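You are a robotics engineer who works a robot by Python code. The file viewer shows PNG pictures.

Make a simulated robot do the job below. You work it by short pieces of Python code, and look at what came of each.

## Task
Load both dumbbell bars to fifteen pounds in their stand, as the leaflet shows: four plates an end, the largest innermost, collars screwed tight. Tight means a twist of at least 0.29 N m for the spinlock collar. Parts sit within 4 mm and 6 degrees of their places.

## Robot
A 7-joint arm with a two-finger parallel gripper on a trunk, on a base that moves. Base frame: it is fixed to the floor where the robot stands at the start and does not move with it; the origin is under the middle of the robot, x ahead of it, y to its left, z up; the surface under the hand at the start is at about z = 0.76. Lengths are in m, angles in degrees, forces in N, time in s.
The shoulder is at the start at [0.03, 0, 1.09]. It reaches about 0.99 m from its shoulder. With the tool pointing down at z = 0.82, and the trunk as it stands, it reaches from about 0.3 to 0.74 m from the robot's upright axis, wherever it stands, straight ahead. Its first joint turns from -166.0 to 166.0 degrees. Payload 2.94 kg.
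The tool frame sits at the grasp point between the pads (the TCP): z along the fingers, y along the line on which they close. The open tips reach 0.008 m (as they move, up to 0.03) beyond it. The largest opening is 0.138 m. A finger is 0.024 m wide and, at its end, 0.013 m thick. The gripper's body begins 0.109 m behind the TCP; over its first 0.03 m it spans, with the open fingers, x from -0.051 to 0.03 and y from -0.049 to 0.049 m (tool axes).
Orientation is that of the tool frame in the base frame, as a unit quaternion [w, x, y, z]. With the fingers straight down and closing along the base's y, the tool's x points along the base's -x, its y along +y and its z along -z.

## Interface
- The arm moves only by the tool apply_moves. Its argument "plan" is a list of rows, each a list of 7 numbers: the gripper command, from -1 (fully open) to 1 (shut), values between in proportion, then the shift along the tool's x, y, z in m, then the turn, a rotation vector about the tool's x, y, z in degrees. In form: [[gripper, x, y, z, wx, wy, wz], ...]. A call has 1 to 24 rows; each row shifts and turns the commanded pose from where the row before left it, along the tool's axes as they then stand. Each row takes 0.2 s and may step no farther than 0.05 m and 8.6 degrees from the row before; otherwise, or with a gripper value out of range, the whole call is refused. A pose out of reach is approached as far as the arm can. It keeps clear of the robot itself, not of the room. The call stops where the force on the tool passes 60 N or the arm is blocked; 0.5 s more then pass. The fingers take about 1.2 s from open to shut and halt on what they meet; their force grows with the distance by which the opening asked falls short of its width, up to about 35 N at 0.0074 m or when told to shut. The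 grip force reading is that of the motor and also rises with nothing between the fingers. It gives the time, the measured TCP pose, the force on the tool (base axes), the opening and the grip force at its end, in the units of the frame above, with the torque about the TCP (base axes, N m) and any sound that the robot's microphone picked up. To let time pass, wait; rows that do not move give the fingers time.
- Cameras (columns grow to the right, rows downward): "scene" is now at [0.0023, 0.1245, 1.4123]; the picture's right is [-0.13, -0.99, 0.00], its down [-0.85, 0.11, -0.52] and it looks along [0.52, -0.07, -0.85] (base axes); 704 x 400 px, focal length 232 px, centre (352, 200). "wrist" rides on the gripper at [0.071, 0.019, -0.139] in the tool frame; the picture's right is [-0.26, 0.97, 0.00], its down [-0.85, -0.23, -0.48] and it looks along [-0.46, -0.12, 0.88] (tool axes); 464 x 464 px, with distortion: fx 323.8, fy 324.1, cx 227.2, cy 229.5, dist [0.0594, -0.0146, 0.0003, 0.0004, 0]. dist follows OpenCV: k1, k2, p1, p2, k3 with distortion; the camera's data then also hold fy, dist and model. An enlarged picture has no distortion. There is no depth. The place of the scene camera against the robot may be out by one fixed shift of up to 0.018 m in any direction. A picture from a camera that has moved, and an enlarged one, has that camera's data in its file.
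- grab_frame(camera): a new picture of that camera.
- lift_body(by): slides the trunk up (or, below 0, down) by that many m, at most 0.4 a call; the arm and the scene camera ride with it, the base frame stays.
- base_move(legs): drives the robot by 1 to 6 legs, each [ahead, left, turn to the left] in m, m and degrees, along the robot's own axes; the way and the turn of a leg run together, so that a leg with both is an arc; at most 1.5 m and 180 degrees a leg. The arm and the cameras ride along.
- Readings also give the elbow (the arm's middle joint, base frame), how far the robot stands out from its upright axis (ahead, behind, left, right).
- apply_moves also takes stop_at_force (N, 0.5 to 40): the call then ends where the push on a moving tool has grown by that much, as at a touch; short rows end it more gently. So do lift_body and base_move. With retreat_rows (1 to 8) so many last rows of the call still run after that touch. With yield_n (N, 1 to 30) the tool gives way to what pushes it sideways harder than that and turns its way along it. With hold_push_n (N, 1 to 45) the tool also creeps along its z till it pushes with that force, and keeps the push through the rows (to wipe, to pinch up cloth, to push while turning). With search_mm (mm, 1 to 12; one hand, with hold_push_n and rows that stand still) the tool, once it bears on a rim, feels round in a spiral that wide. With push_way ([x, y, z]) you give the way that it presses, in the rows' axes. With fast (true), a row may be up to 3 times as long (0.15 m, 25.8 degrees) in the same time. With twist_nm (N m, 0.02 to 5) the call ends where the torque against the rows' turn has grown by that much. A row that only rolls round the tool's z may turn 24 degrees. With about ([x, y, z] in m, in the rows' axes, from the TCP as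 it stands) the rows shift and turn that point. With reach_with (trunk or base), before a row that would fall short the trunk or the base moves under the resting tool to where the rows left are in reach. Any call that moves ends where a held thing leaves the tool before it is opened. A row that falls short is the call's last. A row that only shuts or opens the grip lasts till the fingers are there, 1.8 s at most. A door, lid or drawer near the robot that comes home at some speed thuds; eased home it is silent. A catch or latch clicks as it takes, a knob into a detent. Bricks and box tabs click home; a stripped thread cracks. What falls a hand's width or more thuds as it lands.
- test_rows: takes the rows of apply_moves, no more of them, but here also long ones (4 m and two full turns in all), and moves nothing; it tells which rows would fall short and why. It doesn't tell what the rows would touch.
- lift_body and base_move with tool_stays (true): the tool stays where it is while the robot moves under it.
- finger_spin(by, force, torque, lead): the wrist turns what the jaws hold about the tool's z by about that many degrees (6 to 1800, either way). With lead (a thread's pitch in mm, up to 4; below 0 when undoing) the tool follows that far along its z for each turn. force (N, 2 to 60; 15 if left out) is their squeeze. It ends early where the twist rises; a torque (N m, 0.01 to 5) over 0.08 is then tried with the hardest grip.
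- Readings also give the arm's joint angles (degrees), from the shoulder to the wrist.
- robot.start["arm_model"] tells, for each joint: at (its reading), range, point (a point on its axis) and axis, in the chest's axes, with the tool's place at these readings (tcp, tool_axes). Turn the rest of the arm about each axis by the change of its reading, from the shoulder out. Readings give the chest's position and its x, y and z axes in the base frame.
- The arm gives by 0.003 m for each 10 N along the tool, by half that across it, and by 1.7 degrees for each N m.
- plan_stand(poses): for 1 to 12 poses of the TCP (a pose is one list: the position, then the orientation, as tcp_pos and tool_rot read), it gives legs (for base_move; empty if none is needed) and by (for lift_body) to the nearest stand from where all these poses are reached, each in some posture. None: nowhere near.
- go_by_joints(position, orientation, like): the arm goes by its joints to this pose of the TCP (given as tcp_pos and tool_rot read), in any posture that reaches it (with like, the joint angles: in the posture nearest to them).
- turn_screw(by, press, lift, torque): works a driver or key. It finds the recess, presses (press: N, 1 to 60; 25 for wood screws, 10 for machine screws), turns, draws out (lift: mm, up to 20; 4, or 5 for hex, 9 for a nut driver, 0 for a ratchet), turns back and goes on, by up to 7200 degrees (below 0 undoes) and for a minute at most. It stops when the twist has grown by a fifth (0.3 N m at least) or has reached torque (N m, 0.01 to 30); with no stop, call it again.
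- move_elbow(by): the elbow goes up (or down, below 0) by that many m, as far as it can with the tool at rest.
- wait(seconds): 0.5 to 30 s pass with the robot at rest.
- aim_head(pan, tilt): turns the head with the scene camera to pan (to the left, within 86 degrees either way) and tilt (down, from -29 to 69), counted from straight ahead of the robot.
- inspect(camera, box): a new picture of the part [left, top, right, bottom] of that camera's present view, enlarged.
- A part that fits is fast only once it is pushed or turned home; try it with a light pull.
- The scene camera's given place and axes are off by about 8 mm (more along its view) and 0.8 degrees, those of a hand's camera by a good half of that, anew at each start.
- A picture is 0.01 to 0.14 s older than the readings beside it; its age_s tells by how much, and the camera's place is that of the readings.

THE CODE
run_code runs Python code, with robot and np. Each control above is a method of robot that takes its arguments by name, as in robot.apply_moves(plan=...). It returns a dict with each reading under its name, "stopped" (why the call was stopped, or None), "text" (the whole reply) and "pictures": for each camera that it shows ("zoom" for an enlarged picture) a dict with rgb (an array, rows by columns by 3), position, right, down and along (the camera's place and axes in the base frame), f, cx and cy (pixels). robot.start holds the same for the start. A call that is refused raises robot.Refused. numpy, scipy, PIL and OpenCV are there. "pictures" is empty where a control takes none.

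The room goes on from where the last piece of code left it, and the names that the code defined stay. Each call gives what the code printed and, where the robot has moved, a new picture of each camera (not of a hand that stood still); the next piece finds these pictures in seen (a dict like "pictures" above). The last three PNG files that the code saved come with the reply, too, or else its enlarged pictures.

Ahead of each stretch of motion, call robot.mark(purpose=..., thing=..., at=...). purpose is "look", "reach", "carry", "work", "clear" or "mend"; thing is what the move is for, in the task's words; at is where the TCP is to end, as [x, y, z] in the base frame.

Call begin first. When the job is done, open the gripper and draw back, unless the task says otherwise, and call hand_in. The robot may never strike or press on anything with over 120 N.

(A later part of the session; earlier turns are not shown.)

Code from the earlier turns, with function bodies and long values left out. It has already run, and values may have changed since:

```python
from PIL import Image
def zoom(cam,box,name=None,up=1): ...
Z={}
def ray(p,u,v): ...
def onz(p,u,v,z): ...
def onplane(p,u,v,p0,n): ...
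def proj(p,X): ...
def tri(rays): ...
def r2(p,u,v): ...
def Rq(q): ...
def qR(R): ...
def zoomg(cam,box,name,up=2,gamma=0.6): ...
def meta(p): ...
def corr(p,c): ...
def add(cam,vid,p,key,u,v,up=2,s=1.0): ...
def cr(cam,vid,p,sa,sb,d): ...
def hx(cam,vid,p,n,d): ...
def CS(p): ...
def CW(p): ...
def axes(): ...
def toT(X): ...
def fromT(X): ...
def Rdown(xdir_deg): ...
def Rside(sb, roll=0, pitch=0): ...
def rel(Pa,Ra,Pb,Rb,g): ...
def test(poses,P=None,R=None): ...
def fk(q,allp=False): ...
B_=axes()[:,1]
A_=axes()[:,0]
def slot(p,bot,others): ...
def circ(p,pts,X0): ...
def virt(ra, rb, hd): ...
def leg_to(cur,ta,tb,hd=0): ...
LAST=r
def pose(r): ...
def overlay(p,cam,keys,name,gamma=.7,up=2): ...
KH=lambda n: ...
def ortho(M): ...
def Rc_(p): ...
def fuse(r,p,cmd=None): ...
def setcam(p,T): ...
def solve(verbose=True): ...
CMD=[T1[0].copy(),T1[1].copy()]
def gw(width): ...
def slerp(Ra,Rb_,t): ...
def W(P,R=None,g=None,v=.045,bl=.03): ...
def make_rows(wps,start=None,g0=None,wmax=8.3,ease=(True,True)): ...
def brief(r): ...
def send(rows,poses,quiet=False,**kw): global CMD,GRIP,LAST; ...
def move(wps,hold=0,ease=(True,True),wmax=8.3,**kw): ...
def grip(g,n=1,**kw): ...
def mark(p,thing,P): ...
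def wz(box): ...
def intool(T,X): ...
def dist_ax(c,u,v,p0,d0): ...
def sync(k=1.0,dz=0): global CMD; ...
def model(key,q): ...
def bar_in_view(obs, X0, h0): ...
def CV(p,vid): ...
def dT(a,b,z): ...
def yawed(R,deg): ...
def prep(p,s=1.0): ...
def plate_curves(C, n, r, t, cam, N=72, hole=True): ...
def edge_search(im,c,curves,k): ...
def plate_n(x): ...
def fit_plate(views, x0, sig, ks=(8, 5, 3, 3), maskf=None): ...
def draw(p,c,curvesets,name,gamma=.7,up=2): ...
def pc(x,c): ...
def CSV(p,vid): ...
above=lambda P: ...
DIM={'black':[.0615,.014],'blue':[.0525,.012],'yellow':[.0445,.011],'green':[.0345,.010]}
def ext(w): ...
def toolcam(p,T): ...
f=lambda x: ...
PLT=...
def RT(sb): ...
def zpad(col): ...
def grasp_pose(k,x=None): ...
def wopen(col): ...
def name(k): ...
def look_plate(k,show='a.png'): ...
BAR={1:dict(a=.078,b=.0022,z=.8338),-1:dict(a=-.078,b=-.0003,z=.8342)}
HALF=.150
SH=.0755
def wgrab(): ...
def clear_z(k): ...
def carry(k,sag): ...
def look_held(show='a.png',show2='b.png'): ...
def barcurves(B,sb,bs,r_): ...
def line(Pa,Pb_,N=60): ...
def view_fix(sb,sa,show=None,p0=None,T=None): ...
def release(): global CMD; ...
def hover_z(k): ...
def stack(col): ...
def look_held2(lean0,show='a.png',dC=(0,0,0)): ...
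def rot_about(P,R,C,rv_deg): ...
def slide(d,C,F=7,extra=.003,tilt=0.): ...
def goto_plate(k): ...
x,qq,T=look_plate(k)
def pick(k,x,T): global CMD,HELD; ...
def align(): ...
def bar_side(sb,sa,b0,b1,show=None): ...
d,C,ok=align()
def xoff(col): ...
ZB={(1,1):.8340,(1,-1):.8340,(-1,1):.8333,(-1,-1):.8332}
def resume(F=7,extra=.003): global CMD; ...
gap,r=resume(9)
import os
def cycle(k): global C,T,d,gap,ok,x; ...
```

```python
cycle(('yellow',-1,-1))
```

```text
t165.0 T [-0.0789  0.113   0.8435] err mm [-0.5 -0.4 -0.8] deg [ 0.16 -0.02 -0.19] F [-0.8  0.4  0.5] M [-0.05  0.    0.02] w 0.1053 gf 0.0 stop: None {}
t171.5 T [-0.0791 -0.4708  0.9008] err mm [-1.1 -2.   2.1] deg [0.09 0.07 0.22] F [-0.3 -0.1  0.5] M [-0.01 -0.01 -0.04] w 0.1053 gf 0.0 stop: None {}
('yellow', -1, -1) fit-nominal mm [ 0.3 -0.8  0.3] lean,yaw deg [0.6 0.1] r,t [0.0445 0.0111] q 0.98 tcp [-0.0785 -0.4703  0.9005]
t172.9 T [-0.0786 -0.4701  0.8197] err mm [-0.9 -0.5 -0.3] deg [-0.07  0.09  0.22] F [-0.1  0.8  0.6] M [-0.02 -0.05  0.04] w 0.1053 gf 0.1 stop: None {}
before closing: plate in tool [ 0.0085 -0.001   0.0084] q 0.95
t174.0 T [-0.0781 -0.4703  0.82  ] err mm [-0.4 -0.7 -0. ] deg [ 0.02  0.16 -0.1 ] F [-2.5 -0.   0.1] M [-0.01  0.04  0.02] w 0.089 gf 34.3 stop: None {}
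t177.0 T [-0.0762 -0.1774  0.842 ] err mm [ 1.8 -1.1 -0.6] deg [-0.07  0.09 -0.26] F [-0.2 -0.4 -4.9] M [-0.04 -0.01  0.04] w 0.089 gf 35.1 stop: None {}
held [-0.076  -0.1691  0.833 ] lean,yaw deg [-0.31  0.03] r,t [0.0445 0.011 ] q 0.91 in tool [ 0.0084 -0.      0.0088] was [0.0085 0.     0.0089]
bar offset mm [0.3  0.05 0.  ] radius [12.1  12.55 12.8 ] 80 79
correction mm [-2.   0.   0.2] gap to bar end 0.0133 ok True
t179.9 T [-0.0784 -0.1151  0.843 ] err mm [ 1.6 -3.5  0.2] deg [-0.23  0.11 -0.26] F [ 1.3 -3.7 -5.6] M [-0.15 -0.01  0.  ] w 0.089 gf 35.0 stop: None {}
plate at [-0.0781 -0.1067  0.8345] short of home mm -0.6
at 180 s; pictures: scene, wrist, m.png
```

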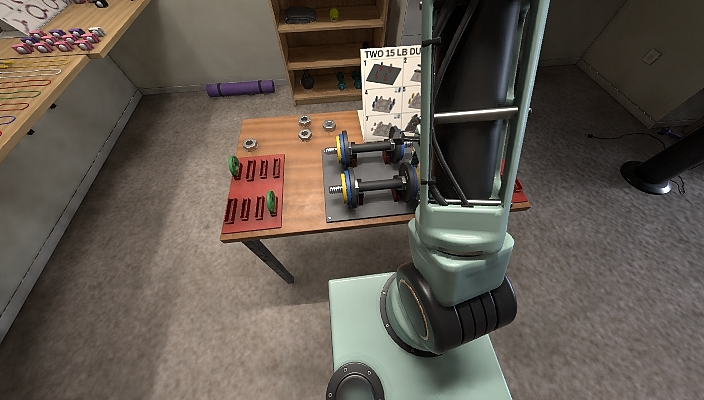

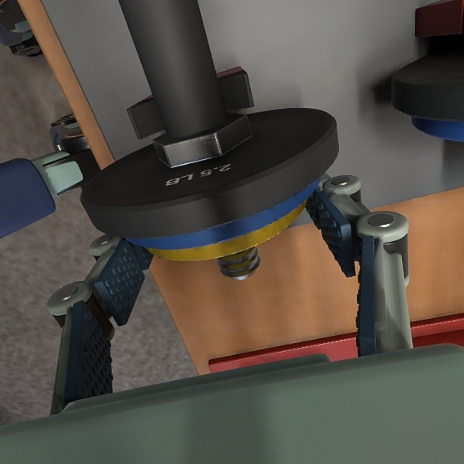

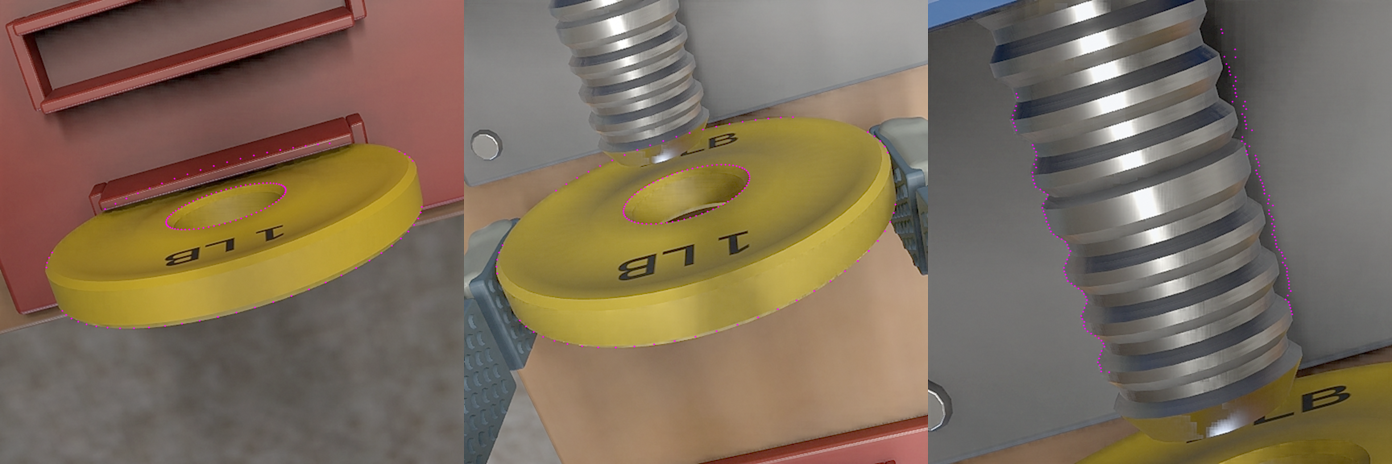

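```python
cycle(('yellow',-1,1))
```

```text
t180.4 T [-0.0788 -0.1137  0.8428] err mm [ 1.2 -2.1 -0. ] deg [-0.32  0.03 -0.19] F [ 0.5 -1.9 -0.7] M [-0.02 -0.09  0.06] w 0.1051 gf 0.0 stop: None {}
t182.9 T [ 0.08   -0.3366  0.9   ] err mm [2.  0.8 1.3] deg [ 0.23 -0.11 -0.19] F [ 0.5 -0.2  0.2] M [ 0.03 -0.02  0.03] w 0.1051 gf 0.1 stop: None {}
('yellow', -1, 1) fit-nominal mm [-0.2 -0.   0.4] lean,yaw deg [0.7 0. ] r,t [0.0446 0.0111] q 0.98 tcp [ 0.0799 -0.3363  0.9003]
t184.3 T [ 0.0761 -0.3383  0.8193] err mm [-1.7 -0.9 -0.7] deg [ 0.07 -0.09 -0.19] F [-0.4  0.3 -1.2] M [ 0.01 -0.02  0.01] w 0.1051 gf 0.1 stop: None {}
before closing: plate in tool [0.0083 0.0009 0.0084] q 0.97
t185.4 T [ 0.0759 -0.3383  0.8195] err mm [-1.9 -0.8 -0.5] deg [ 0.14 -0.18 -0.19] F [ 1.  -0.6  0. ] M [-0.04  0.02  0.03] w 0.0889 gf 34.1 stop: None {}
t187.7 T [ 0.078  -0.1744  0.8406] err mm [ 0.  -0.8 -2.1] deg [-0.07  0.09 -0.26] F [ 0.5  0.2 -5.2] M [-0.05  0.02  0.02] w 0.0889 gf 34.6 stop: None {}
held [ 0.078  -0.1656  0.832 ] lean,yaw deg [-0.1   0.13] r,t [0.0445 0.011 ] q 0.89 in tool [0.0084 0.     0.0084] was [0.0083 0.     0.0089]
bar offset mm [-0.81 -0.7  -0.75] radius [11.29 11.9  12.45] 84 75
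correction mm [-0.7  0.   1.4] gap to bar end 0.0123 ok True
t190.6 T [ 0.0765 -0.1135  0.8428] err mm [-0.8 -3.7 -1.3] deg [-0.25 -0.06 -0.1 ] F [ 3.4 -5.4 -7.7] M [-0.09 -0.02  0.04] w 0.0889 gf 34.6 stop: None {}
plate at [ 0.0766 -0.1049  0.8344] short of home mm 0.1
at 191 s; pictures: scene, wrist, m.png
```

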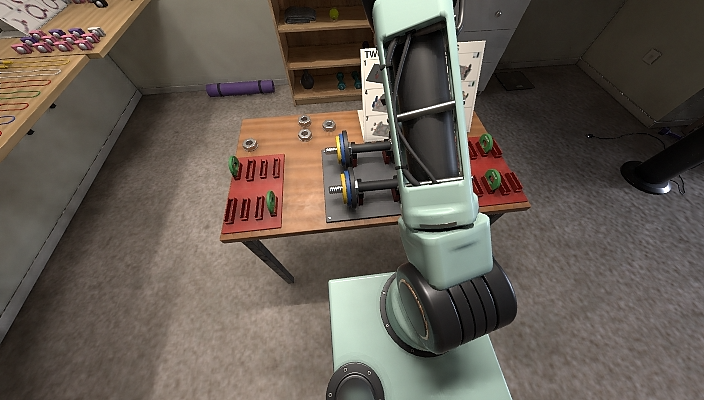

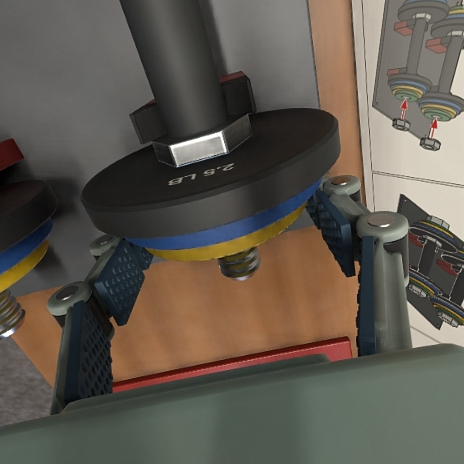

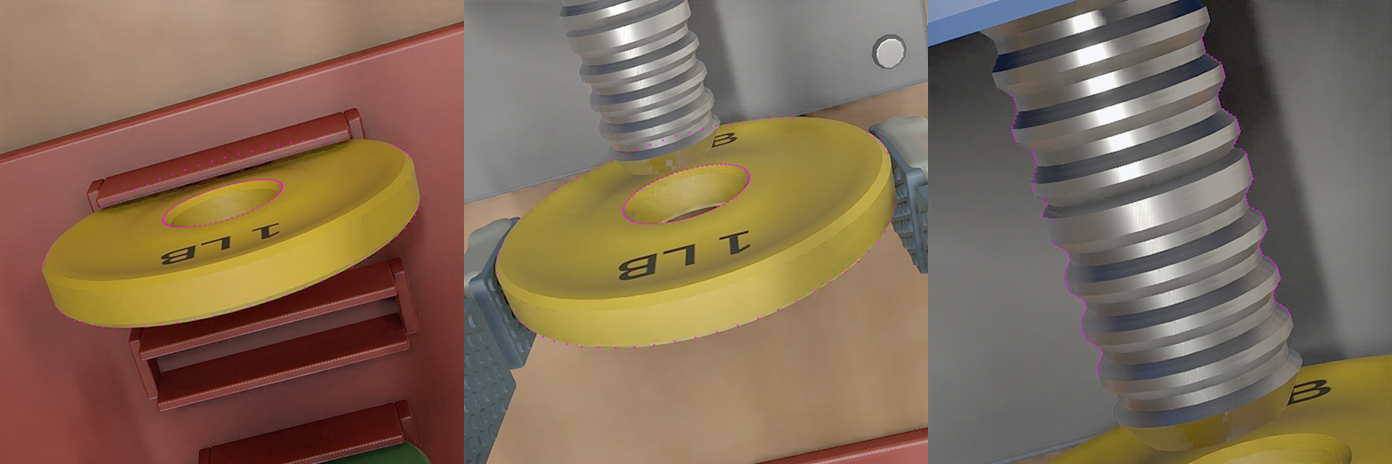

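```python
above=lambda P:P[:,2]>.795
cycle(('green',-1,1))
```

```text
t192.4 T [ 0.0759 -0.1127  0.8438] err mm [-1.4 -2.9 -0.3] deg [-0.25 -0.06 -0.1 ] F [ 0.2 -0.   0.6] M [ 0.02 -0.01  0.01] w 0.1052 gf 0.1 stop: None {}
t195.0 T [ 0.0773 -0.4246  0.8813] err mm [-0.7  0.9 -2. ] deg [-0.14  0.18 -0.03] F [ 0.3 -0.3 -0.4] M [-0.02 -0.01  0.  ] w 0.0858 gf 0.1 stop: None {}
('green', -1, 1) fit-nominal mm [ 0.4 -0.5  1.2] lean,yaw deg [0.7 0.1] r,t [0.0344 0.01  ] q 0.93 tcp [ 0.0776 -0.4243  0.8821]
t196.3 T [ 0.0762 -0.4257  0.814 ] err mm [-2.2  0.3  0.7] deg [-0.14  0.18 -0.03] F [0.5 0.2 0.7] M [0.   0.01 0.  ] w 0.0858 gf 0.1 stop: None {}
before closing: plate in tool [0.0086 0.0008 0.0136] q 0.82
t197.4 T [ 0.0763 -0.4258  0.8141] err mm [-2.1  0.2  0.8] deg [-0.14  0.18 -0.03] F [-0.8 -0.  -0.3] M [ 0.02 -0.05 -0.03] w 0.0686 gf 34.7 stop: None {}
t199.9 T [ 0.0763 -0.1705  0.8489] err mm [-1.7  2.8  1. ] deg [0.25 0.06 0.06] F [ 0.2  0.7 -2.4] M [ 0.01  0.01 -0.01] w 0.0686 gf 33.6 stop: None {}
held [ 0.0768 -0.1618  0.8352] lean,yaw deg [0.01 0.06] r,t [0.0345 0.0099] q 0.88 in tool [ 0.0086 -0.      0.0136] was [0.0086 0.     0.0141]
bar offset mm [-0.85 -0.82 -0.75] radius [11.55 12.18 12.45] 56 46
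correction mm [ 0.4  0.  -1.8] gap to bar end 0.009 ok True
t201.8 T [ 0.0764 -0.1509  0.848 ] err mm [ -2.  -27.    1.9] deg [-0.34 -0.13 -0.1 ] F [-0.5 -1.5  2.8] M [-0.12  0.01 -0.02] w 0.0686 gf 35.1 stop: stopped in row 4: the force on the tool changed by as much as was asked; the commanded pose now lies on the row's line, as far along as the tool got {}
plate at [ 0.0771 -0.1421  0.8343] short of home mm 26.8
t202.9 T [ 0.0776 -0.1487  0.8473] err mm [ -0.7 -27.8   0. ] deg [-0.43 -0.2  -0.1 ] F [-0.1 -2.1  0.1] M [-0.18  0.01 -0.05] w 0.0686 gf 34.9 stop: stopped in row 2: the force on the tool changed by as much as was asked; the commanded pose now lies on the row's line, as far along as the tool got {}
plate at [ 0.0779 -0.1402  0.8336] short of home mm 24.9
Traceback (most recent call last):
  File "code70", line 2, in <module>
    cycle(('green',-1,1))
    ~~~~~^^^^^^^^^^^^^^^^
  File "code65", line 14, in cycle
    assert gap<.0025,'not home'
           ^^^^^^^^^
AssertionError: not home
at 203 s; pictures: scene, wrist, c.png, a.png, b.png
```

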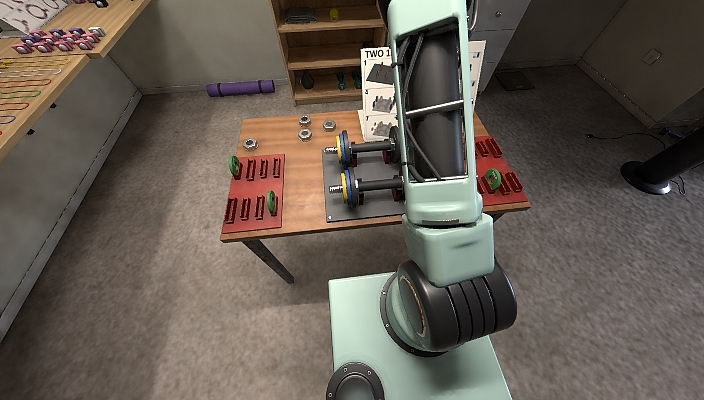

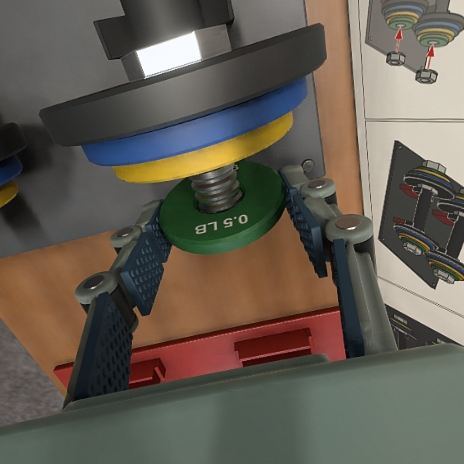

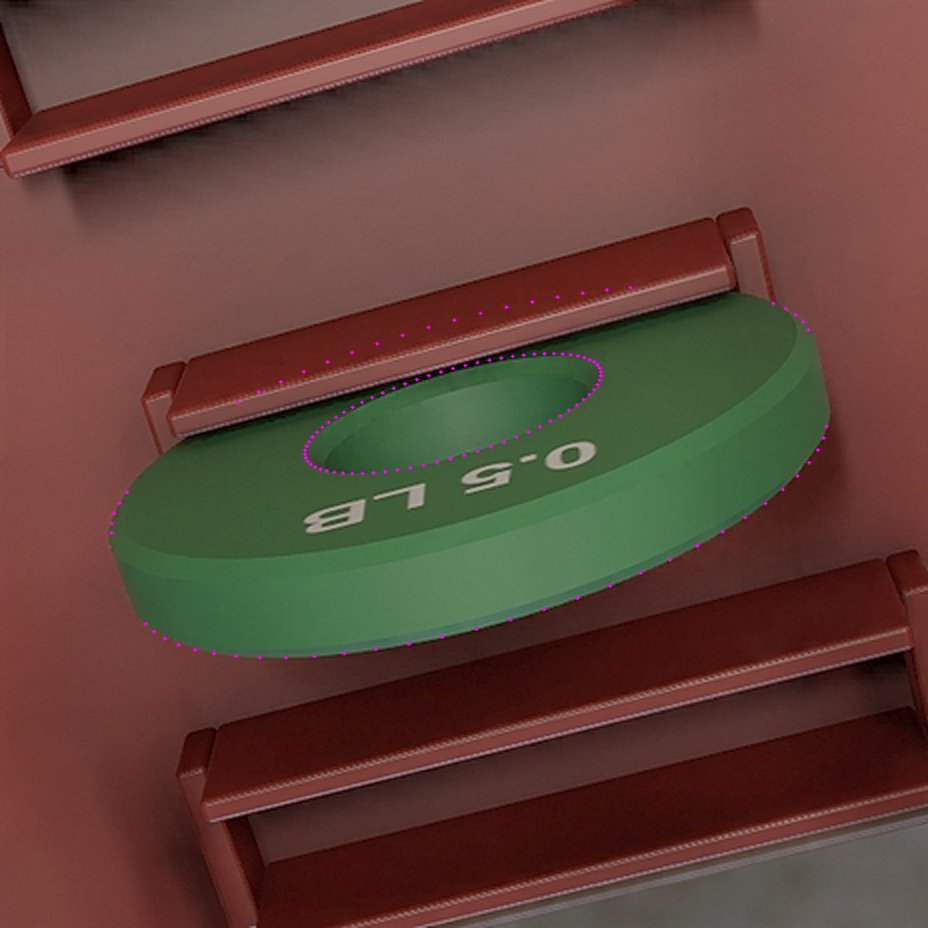

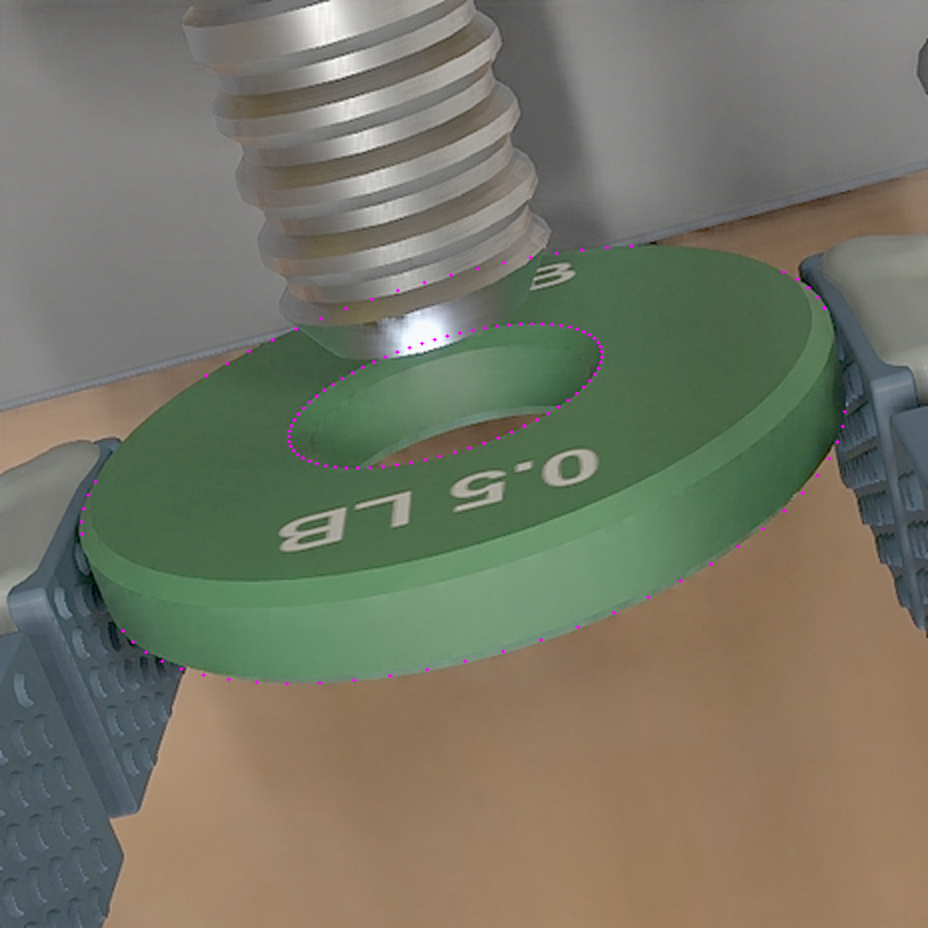

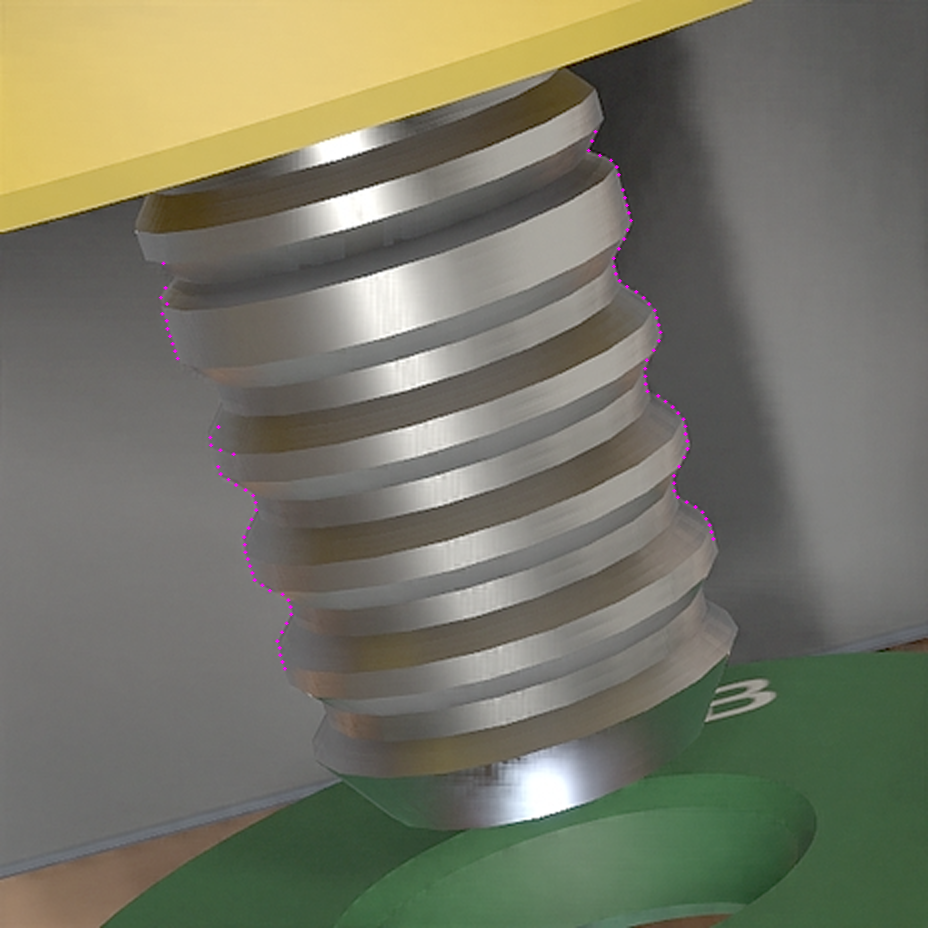

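```python
Cprev=HELD['C'].copy()
x,T,Ct,qq=look_held2(.1)
print(LAST['text'])
Z['t']=wz([180,150,270,240]);overlay(Z['t'],'w',[],'b.png',gamma=.55)
```

```text
held [ 0.0768 -0.143   0.8271] lean,yaw deg [4.11 1.3 ] r,t [0.0369 0.01  ] q 0.81 in tool [ 0.0059 -0.0011  0.0203] was [ 0.0086 -0.      0.0137]
clock: 202.9
tcp_pos: [0.479, -0.0949, 0.8473]
tool_rot: [0.004, 0.633, 0.774, -0.001]
contact_force: [0.3, -2.1, 0.1]
ft_torque: [-0.18, -0.03, -0.05]
grip_width: 0.0686
finger_force: 34.9
joint angles: [-7.7, 45.1, -33.6, 95.3, 31.0, 49.0, 51.5]
elbow: [0.2159, 0.0223, 1.3284]
joints allow a turn about the tool's z of: [140.0, -290.0]
trunk travel left (down, up): [-0.312, 0.142]
robot x, y, heading: [-0.0759, -0.0603, 11.7]
stands out: [0.595, 0.283, 0.283, 0.283]
chest position: [-0.0788, -0.061, 1.0918]
chest axes: [[0.9788, 0.2048, 0.0], [-0.2048, 0.9788, 0.0001], [0.0, -0.0001, 1.0]]
head pan, tilt: [-7.3, 58.6]
stopped in row 2: the force on the tool changed by as much as was asked; the commanded pose now lies on the row's line, as far along as the tool got
at 203 s; pictures: a.png, b.png
```

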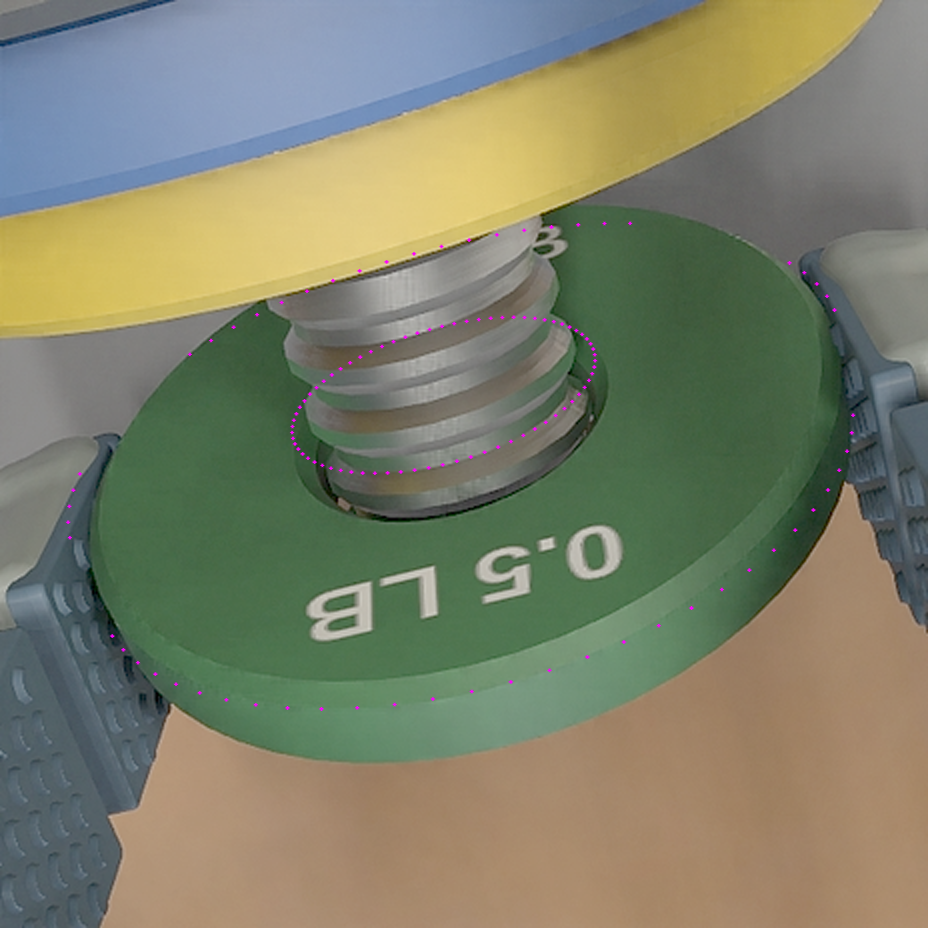

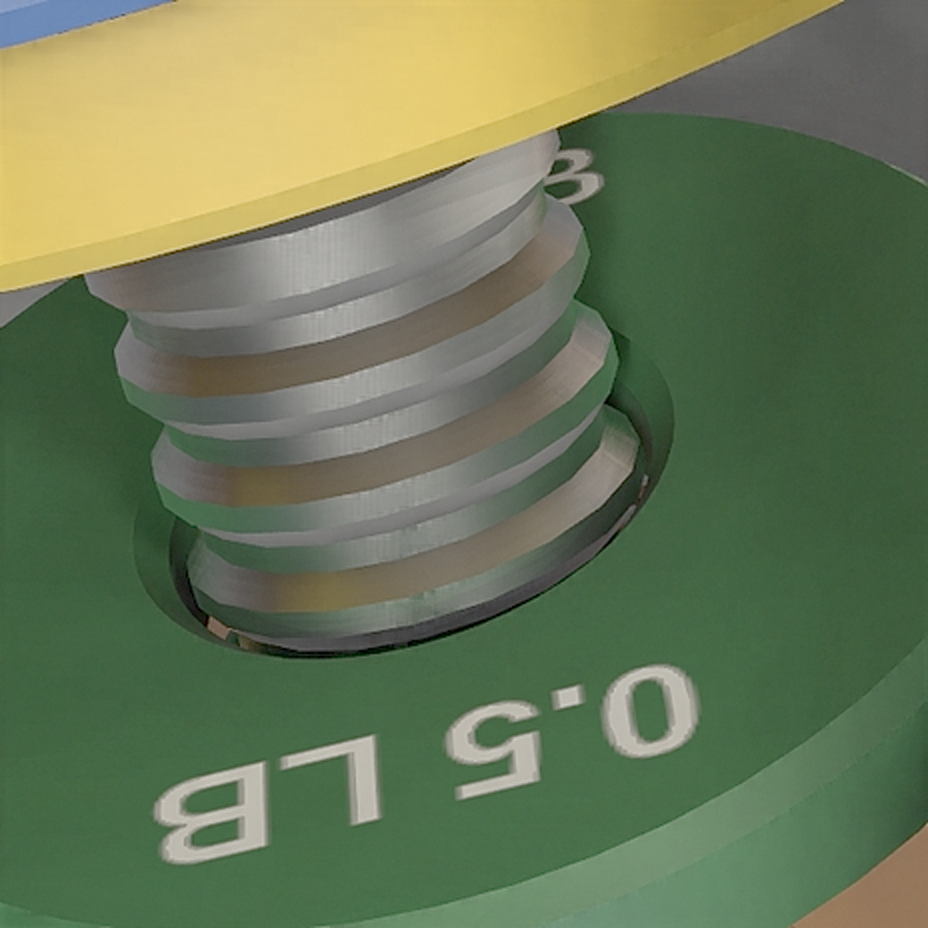

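```python
HELD['C']=Cprev+[-.001,0,0]
def look_cocked(lean0,show='a.png'):
    k=HELD['k'];col,sb,sa=k;p0,T=wgrab();c0=CW(setcam(p0,T))
    C=toT(T[0]+T[1]@HELD['C']);x0=np.r_[C,lean0,0,DIM[col]]
    uv=proj(c0,np.concatenate([P for P,m in pc(x0,c0)]));lo=uv.min(0)-14;hi=uv.max(0)+14
    p=wz([max(lo[0],0),max(lo[1],0),min(hi[0],464),min(hi[1],464)]);c=CW(p)
    x,qq=fit_plate([(c,prep(p),1)],x0,[.001,.002,.001,.04,.02,.00001,.00001],ks=(9,6,4,3,2),maskf=lambda P:(P[:,2]>C[2]-.004)|((toT(P)[:,0]-C[0]>.016)&(P[:,2]>C[2]-.028)))
    draw(p,c,[pc(x,c)],show,gamma=.5);Ct=intool(T,fromT(x[:3]))
    print('held',x[:3],'lean,yaw deg',np.degrees(np.arctan(x[3:5])).round(2),'q',round(qq,2),'in tool',Ct)
    return x,T,Ct,qq
x,T,Ct,qq=look_cocked(.29)
```

```text
held [ 0.0777 -0.1429  0.8333] lean,yaw deg [11.45  0.3 ] q 0.94 in tool [ 0.006  -0.0002  0.0141]
at 203 s; pictures: a.png
```

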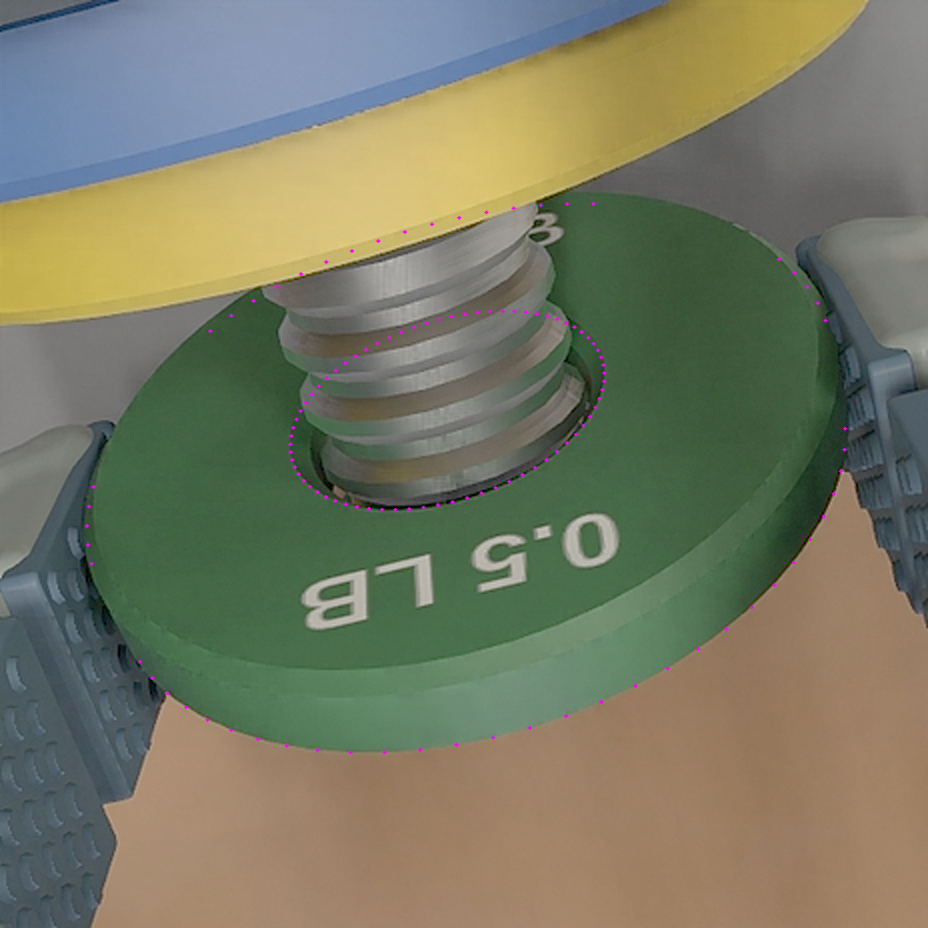

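```python
HELD['C']=Ct
CMD[0]=CMD[0]+B_*((T[0]-CMD[0])@B_)
mark('mend','green plate',CMD[0]+dT(0,.028,0))
P1=CMD[0]+dT(-.0002,-.0005,.0006);P2,R2=rot_about(P1,CMD[1],P1+CMD[1]@Ct,A_*-11.)
r=move([W(P2,R2,v=.005)],wmax=4,ease=(False,False))
x,T,Ct,qq=look_cocked(0.)
```

```text
t204.0 T [ 0.0767 -0.1464  0.8479] err mm [-1.4  0.1 -0.9] deg [ 0.25  0.12 -0.06] F [ 0.   0.7 -1.7] M [-0.02  0.02  0.  ] w 0.0686 gf 34.9 stop: None {}
held [ 0.0773 -0.143   0.8332] lean,yaw deg [ 0.95 -0.24] q 0.94 in tool [ 0.0061 -0.      0.014 ]
at 204 s; pictures: scene, wrist, a.png
```

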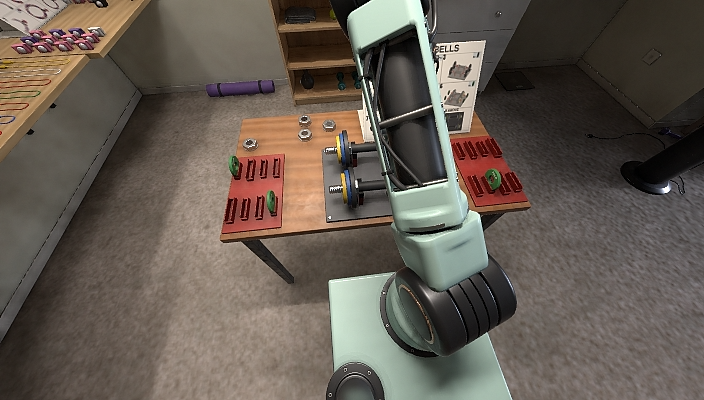

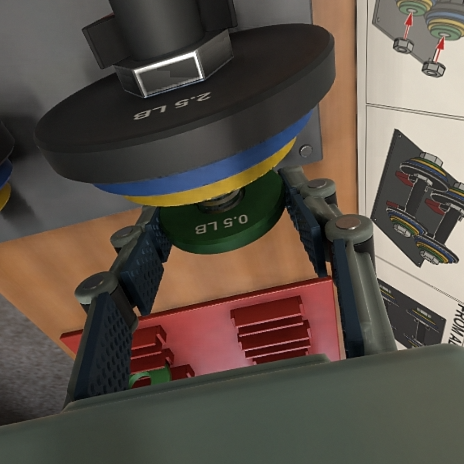

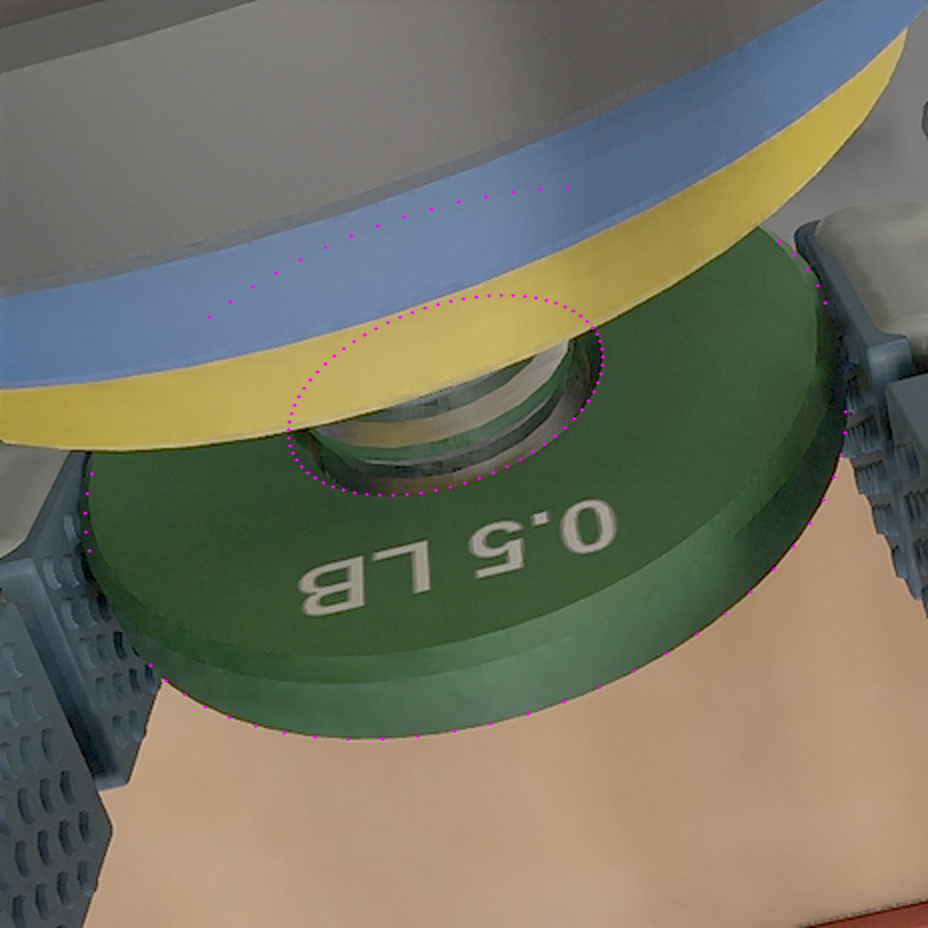

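```python
HELD['C']=Ct
r=move([W(CMD[0]+dT(.0002,.0195,.0004),v=.008)],ease=(False,False),stop_at_force=4)
p0,T=wgrab();C=toT(T[0]+T[1]@Ct);print(C)
if not r['stopped']:
    adv=(-.1153-.001)-C[1]
    P1=CMD[0]+dT(0,adv+.001,0);P2,R2=rot_about(P1,CMD[1],P1+CMD[1]@Ct,A_*11.)
    r=move([W(P2,R2,v=.003)],wmax=3,ease=(False,False),stop_at_force=9)
    p0,T=wgrab();C=toT(T[0]+T[1]@Ct);print(C)
Z['t']=wz([130,150,320,290]);overlay(Z['t'],'w',[],'b.png',gamma=.55)
```

```text
t205.4 T [ 0.0771 -0.1267  0.8493] err mm [-1.2  0.3  0.1] deg [-0.    0.04 -0.22] F [-0.1  1.2 -3. ] M [-0.01 -0.02  0.03] w 0.0686 gf 34.7 stop: None {}
[ 0.0774 -0.1232  0.8345]
t206.5 T [ 0.0771 -0.1255  0.849 ] err mm [-1.2 -3.6  0.7] deg [-0.23  0.11  0.06] F [-1.4 -4.  -3. ] M [-0.17  0.08  0.01] w 0.0686 gf 35.6 stop: None {}
[ 0.0773 -0.1196  0.8348]
at 207 s; pictures: scene, wrist, b.png
```

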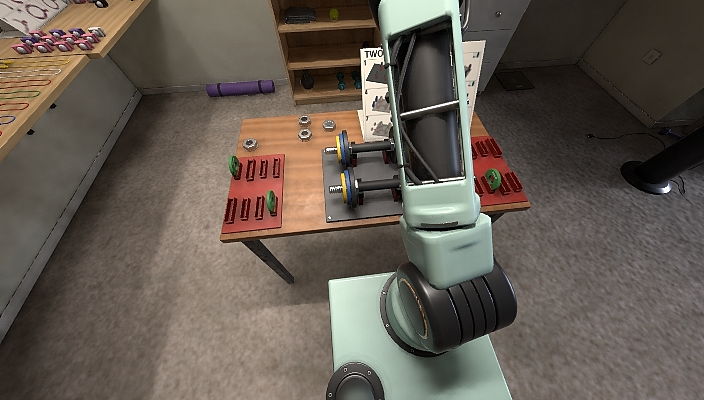

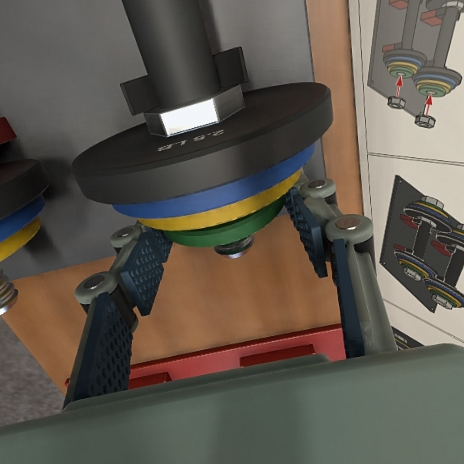

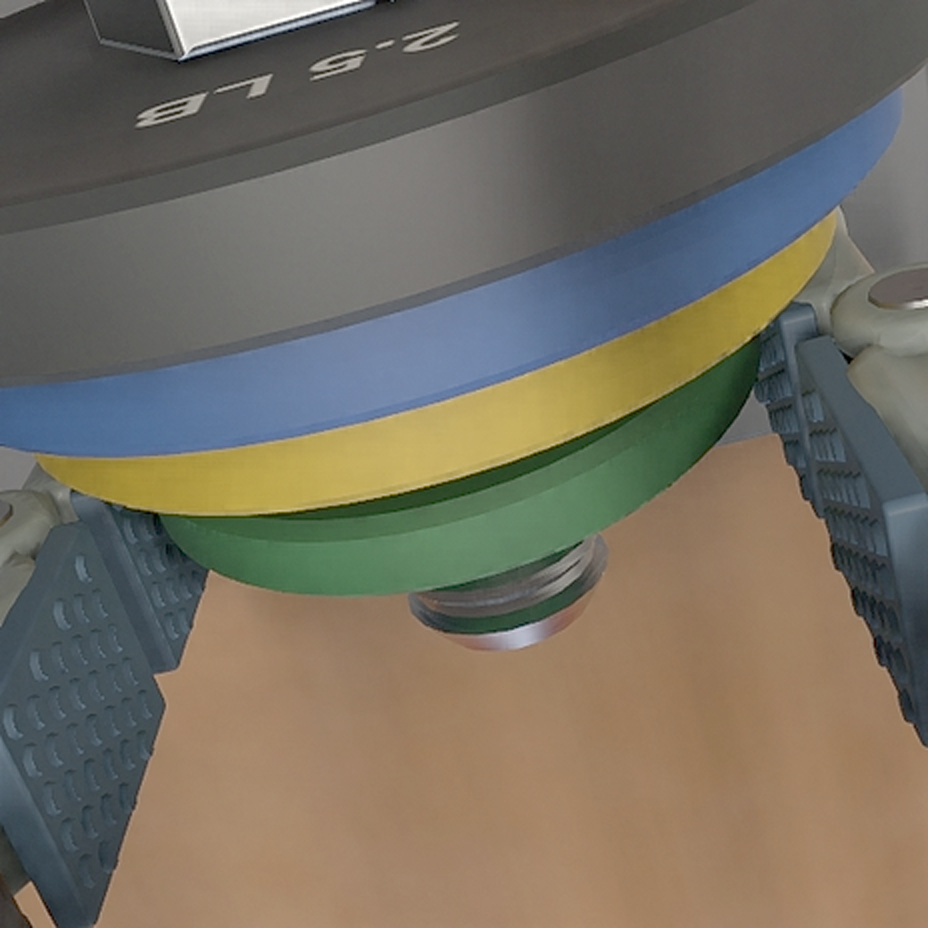

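```python
r=move([W(CMD[0]+dT(0,.004,0),v=.004)],ease=(False,False),stop_at_force=10)
p0,T=wgrab();C=toT(T[0]+T[1]@Ct);print(C)
Z['t']=wz([130,150,320,290]);overlay(Z['t'],'w',[],'b.png',gamma=.55)
```

```text
t207.1 T [ 0.0782 -0.1231  0.8489] err mm [-0.1 -5.2  0.6] deg [-0.25 -0.06  0.06] F [ 0.3 -7.8 -1.7] M [-0.23  0.06  0.07] w 0.0686 gf 34.9 stop: None {}
[ 0.0783 -0.117   0.8349]
at 207 s; pictures: scene, wrist, b.png
```

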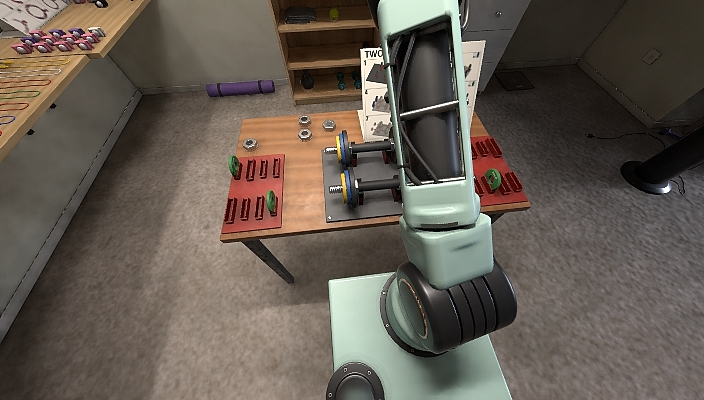

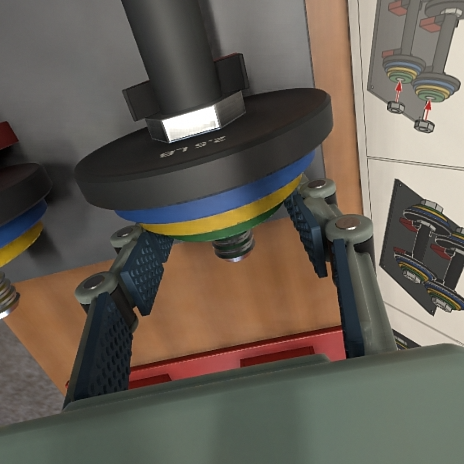

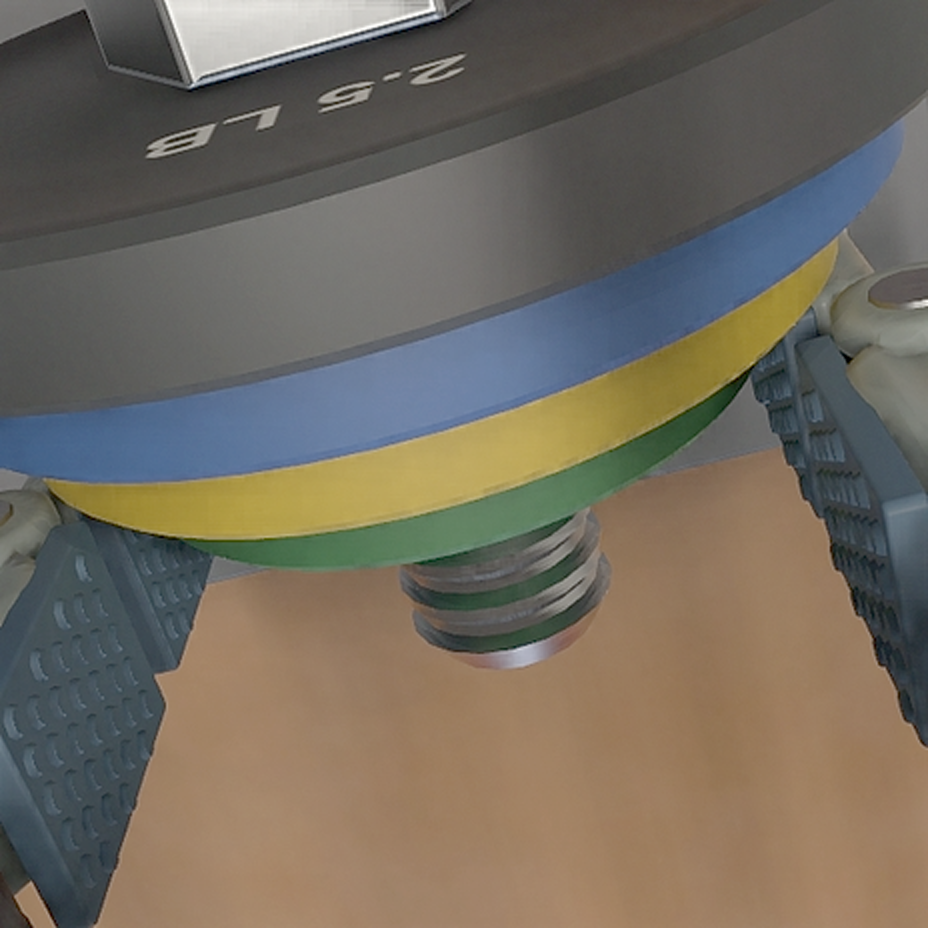

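```python
ZB[(-1,1)]=.8339;ZB[(-1,-1)]=.8338
def slide_soft(d,C):
    col,sb,sa=HELD['k'];home=BAR[sa]['b']+sb*(SH+stack(col)+DIM[col][1]/2);L=abs(C[1]-home)
    g0=sb*(C[1]-BAR[sa]['b'])-HALF-DIM[col][1]/2
    P=CMD[0]+dT(*d)
    r=move([W(P+dT(0,-sb*.004,0),v=.005,bl=.001),W(P+dT(0,-sb*g0,0),v=.005,bl=0),W(P+dT(0,-sb*(g0+.012),0),v=.0022,bl=0),W(P+dT(0,-sb*(L+.003),0),v=.005)],ease=(False,False),stop_at_force=4.5)
    p0,T=wgrab();Cn=toT(T[0]+T[1]@HELD['C']);gap=sb*(Cn[1]-home)
    print('plate at',Cn,'short of home mm',round(gap*1e3,1));return gap,r
def cycle(k):
    global d,C,ok,gap,x,T
    release()
    goto_plate(k);x,qq,T=look_plate(k,'c.png')
    assert qq>.75 and np.abs(x-PLT[k])[:3].max()<.004,'plate not where expected'
    BAR[k[2]]['z']=ZB[k[1:]]
    pick(k,x,T);r=carry(k,.0005)
    assert not r['stopped']
    d,C,ok=align()
    assert ok,'alignment doubtful'
    gap,r=slide_soft(d,C)
    ims=[Image.open(n).resize((464,464)) for n in('c.png','a.png','b.png')];M=Image.new('RGB',(1392,464))
    for i,im in enumerate(ims): M.paste(im,(464*i,0))
    for n in('c.png','a.png','b.png'): os.remove(n)
    M.save('m.png')
    assert gap<.0025,'not home'
cycle(('green',-1,-1))
```

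```text
t208.1 T [ 0.0772 -0.1212  0.8499] err mm [-1.1 -3.3  1.6] deg [-0.28 -0.38  0.06] F [ 0.4  1.1 -0.1] M [0.04 0.   0.02] w 0.0853 gf 0.0 stop: None {}
t210.5 T [-0.0775 -0.3778  0.882 ] err mm [ 0.5  3.9 -1.3] deg [0.27 0.22 0.06] F [-0.1  0.1 -0.3] M [ 0.02  0.01 -0.02] w 0.0853 gf 0.1 stop: None {}
('green', -1, -1) fit-nominal mm [-0.3 -0.2  1. ] lean,yaw deg [0.9 0.1] r,t [0.0345 0.0099] q 0.93 tcp [-0.0772 -0.3782  0.8823]
t211.9 T [-0.0784 -0.3797  0.8121] err mm [-0.1  2.1 -1.2] deg [0.19 0.31 0.06] F [0.1 0.6 1. ] M [ 0.   -0.03  0.03] w 0.0853 gf 0.0 stop: None {}
before closing: plate in tool [0.0074 0.0003 0.0115] q 0.86
t213.2 T [-0.0797 -0.382   0.8134] err mm [-1.7  1.4  0.1] deg [ 0.07 -0.09  0.06] F [ 0.2  0.6 -0.2] M [0.03 0.   0.01] w 0.0685 gf 34.4 stop: None {}
t215.6 T [-0.0762 -0.1755  0.8453] err mm [ 1.8  0.4 -1. ] deg [ 0.07 -0.09  0.06] F [-0.3  0.7 -2.9] M [-0.03 -0.03  0.  ] w 0.0685 gf 34.6 stop: None {}
held [-0.0763 -0.1665  0.8334] lean,yaw deg [-0.08 -0.07] r,t [0.0345 0.0099] q 0.88 in tool [ 0.0085 -0.0001  0.0117] was [0.0086 0.     0.012 ]
bar offset mm [0.35 0.2  0.09] radius [11.65 12.   12.51] 56 52
correction mm [-1.6  0.   0.5] gap to bar end 0.0112 ok True
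t219.1 T [-0.0793 -0.126   0.8463] err mm [ 0.3 -1.8 -0.6] deg [0.   0.   0.06] F [ 0.3 -1.2 -3.6] M [-0.08  0.03 -0.01] w 0.0685 gf 35.2 stop: stopped in row 14: the force on the tool changed by as much as was asked; the commanded pose now lies on the row's line, as far along as the tool got {}
plate at [-0.0789 -0.1173  0.8345] short of home mm -0.5
at 219 s; pictures: scene, wrist, m.png
```

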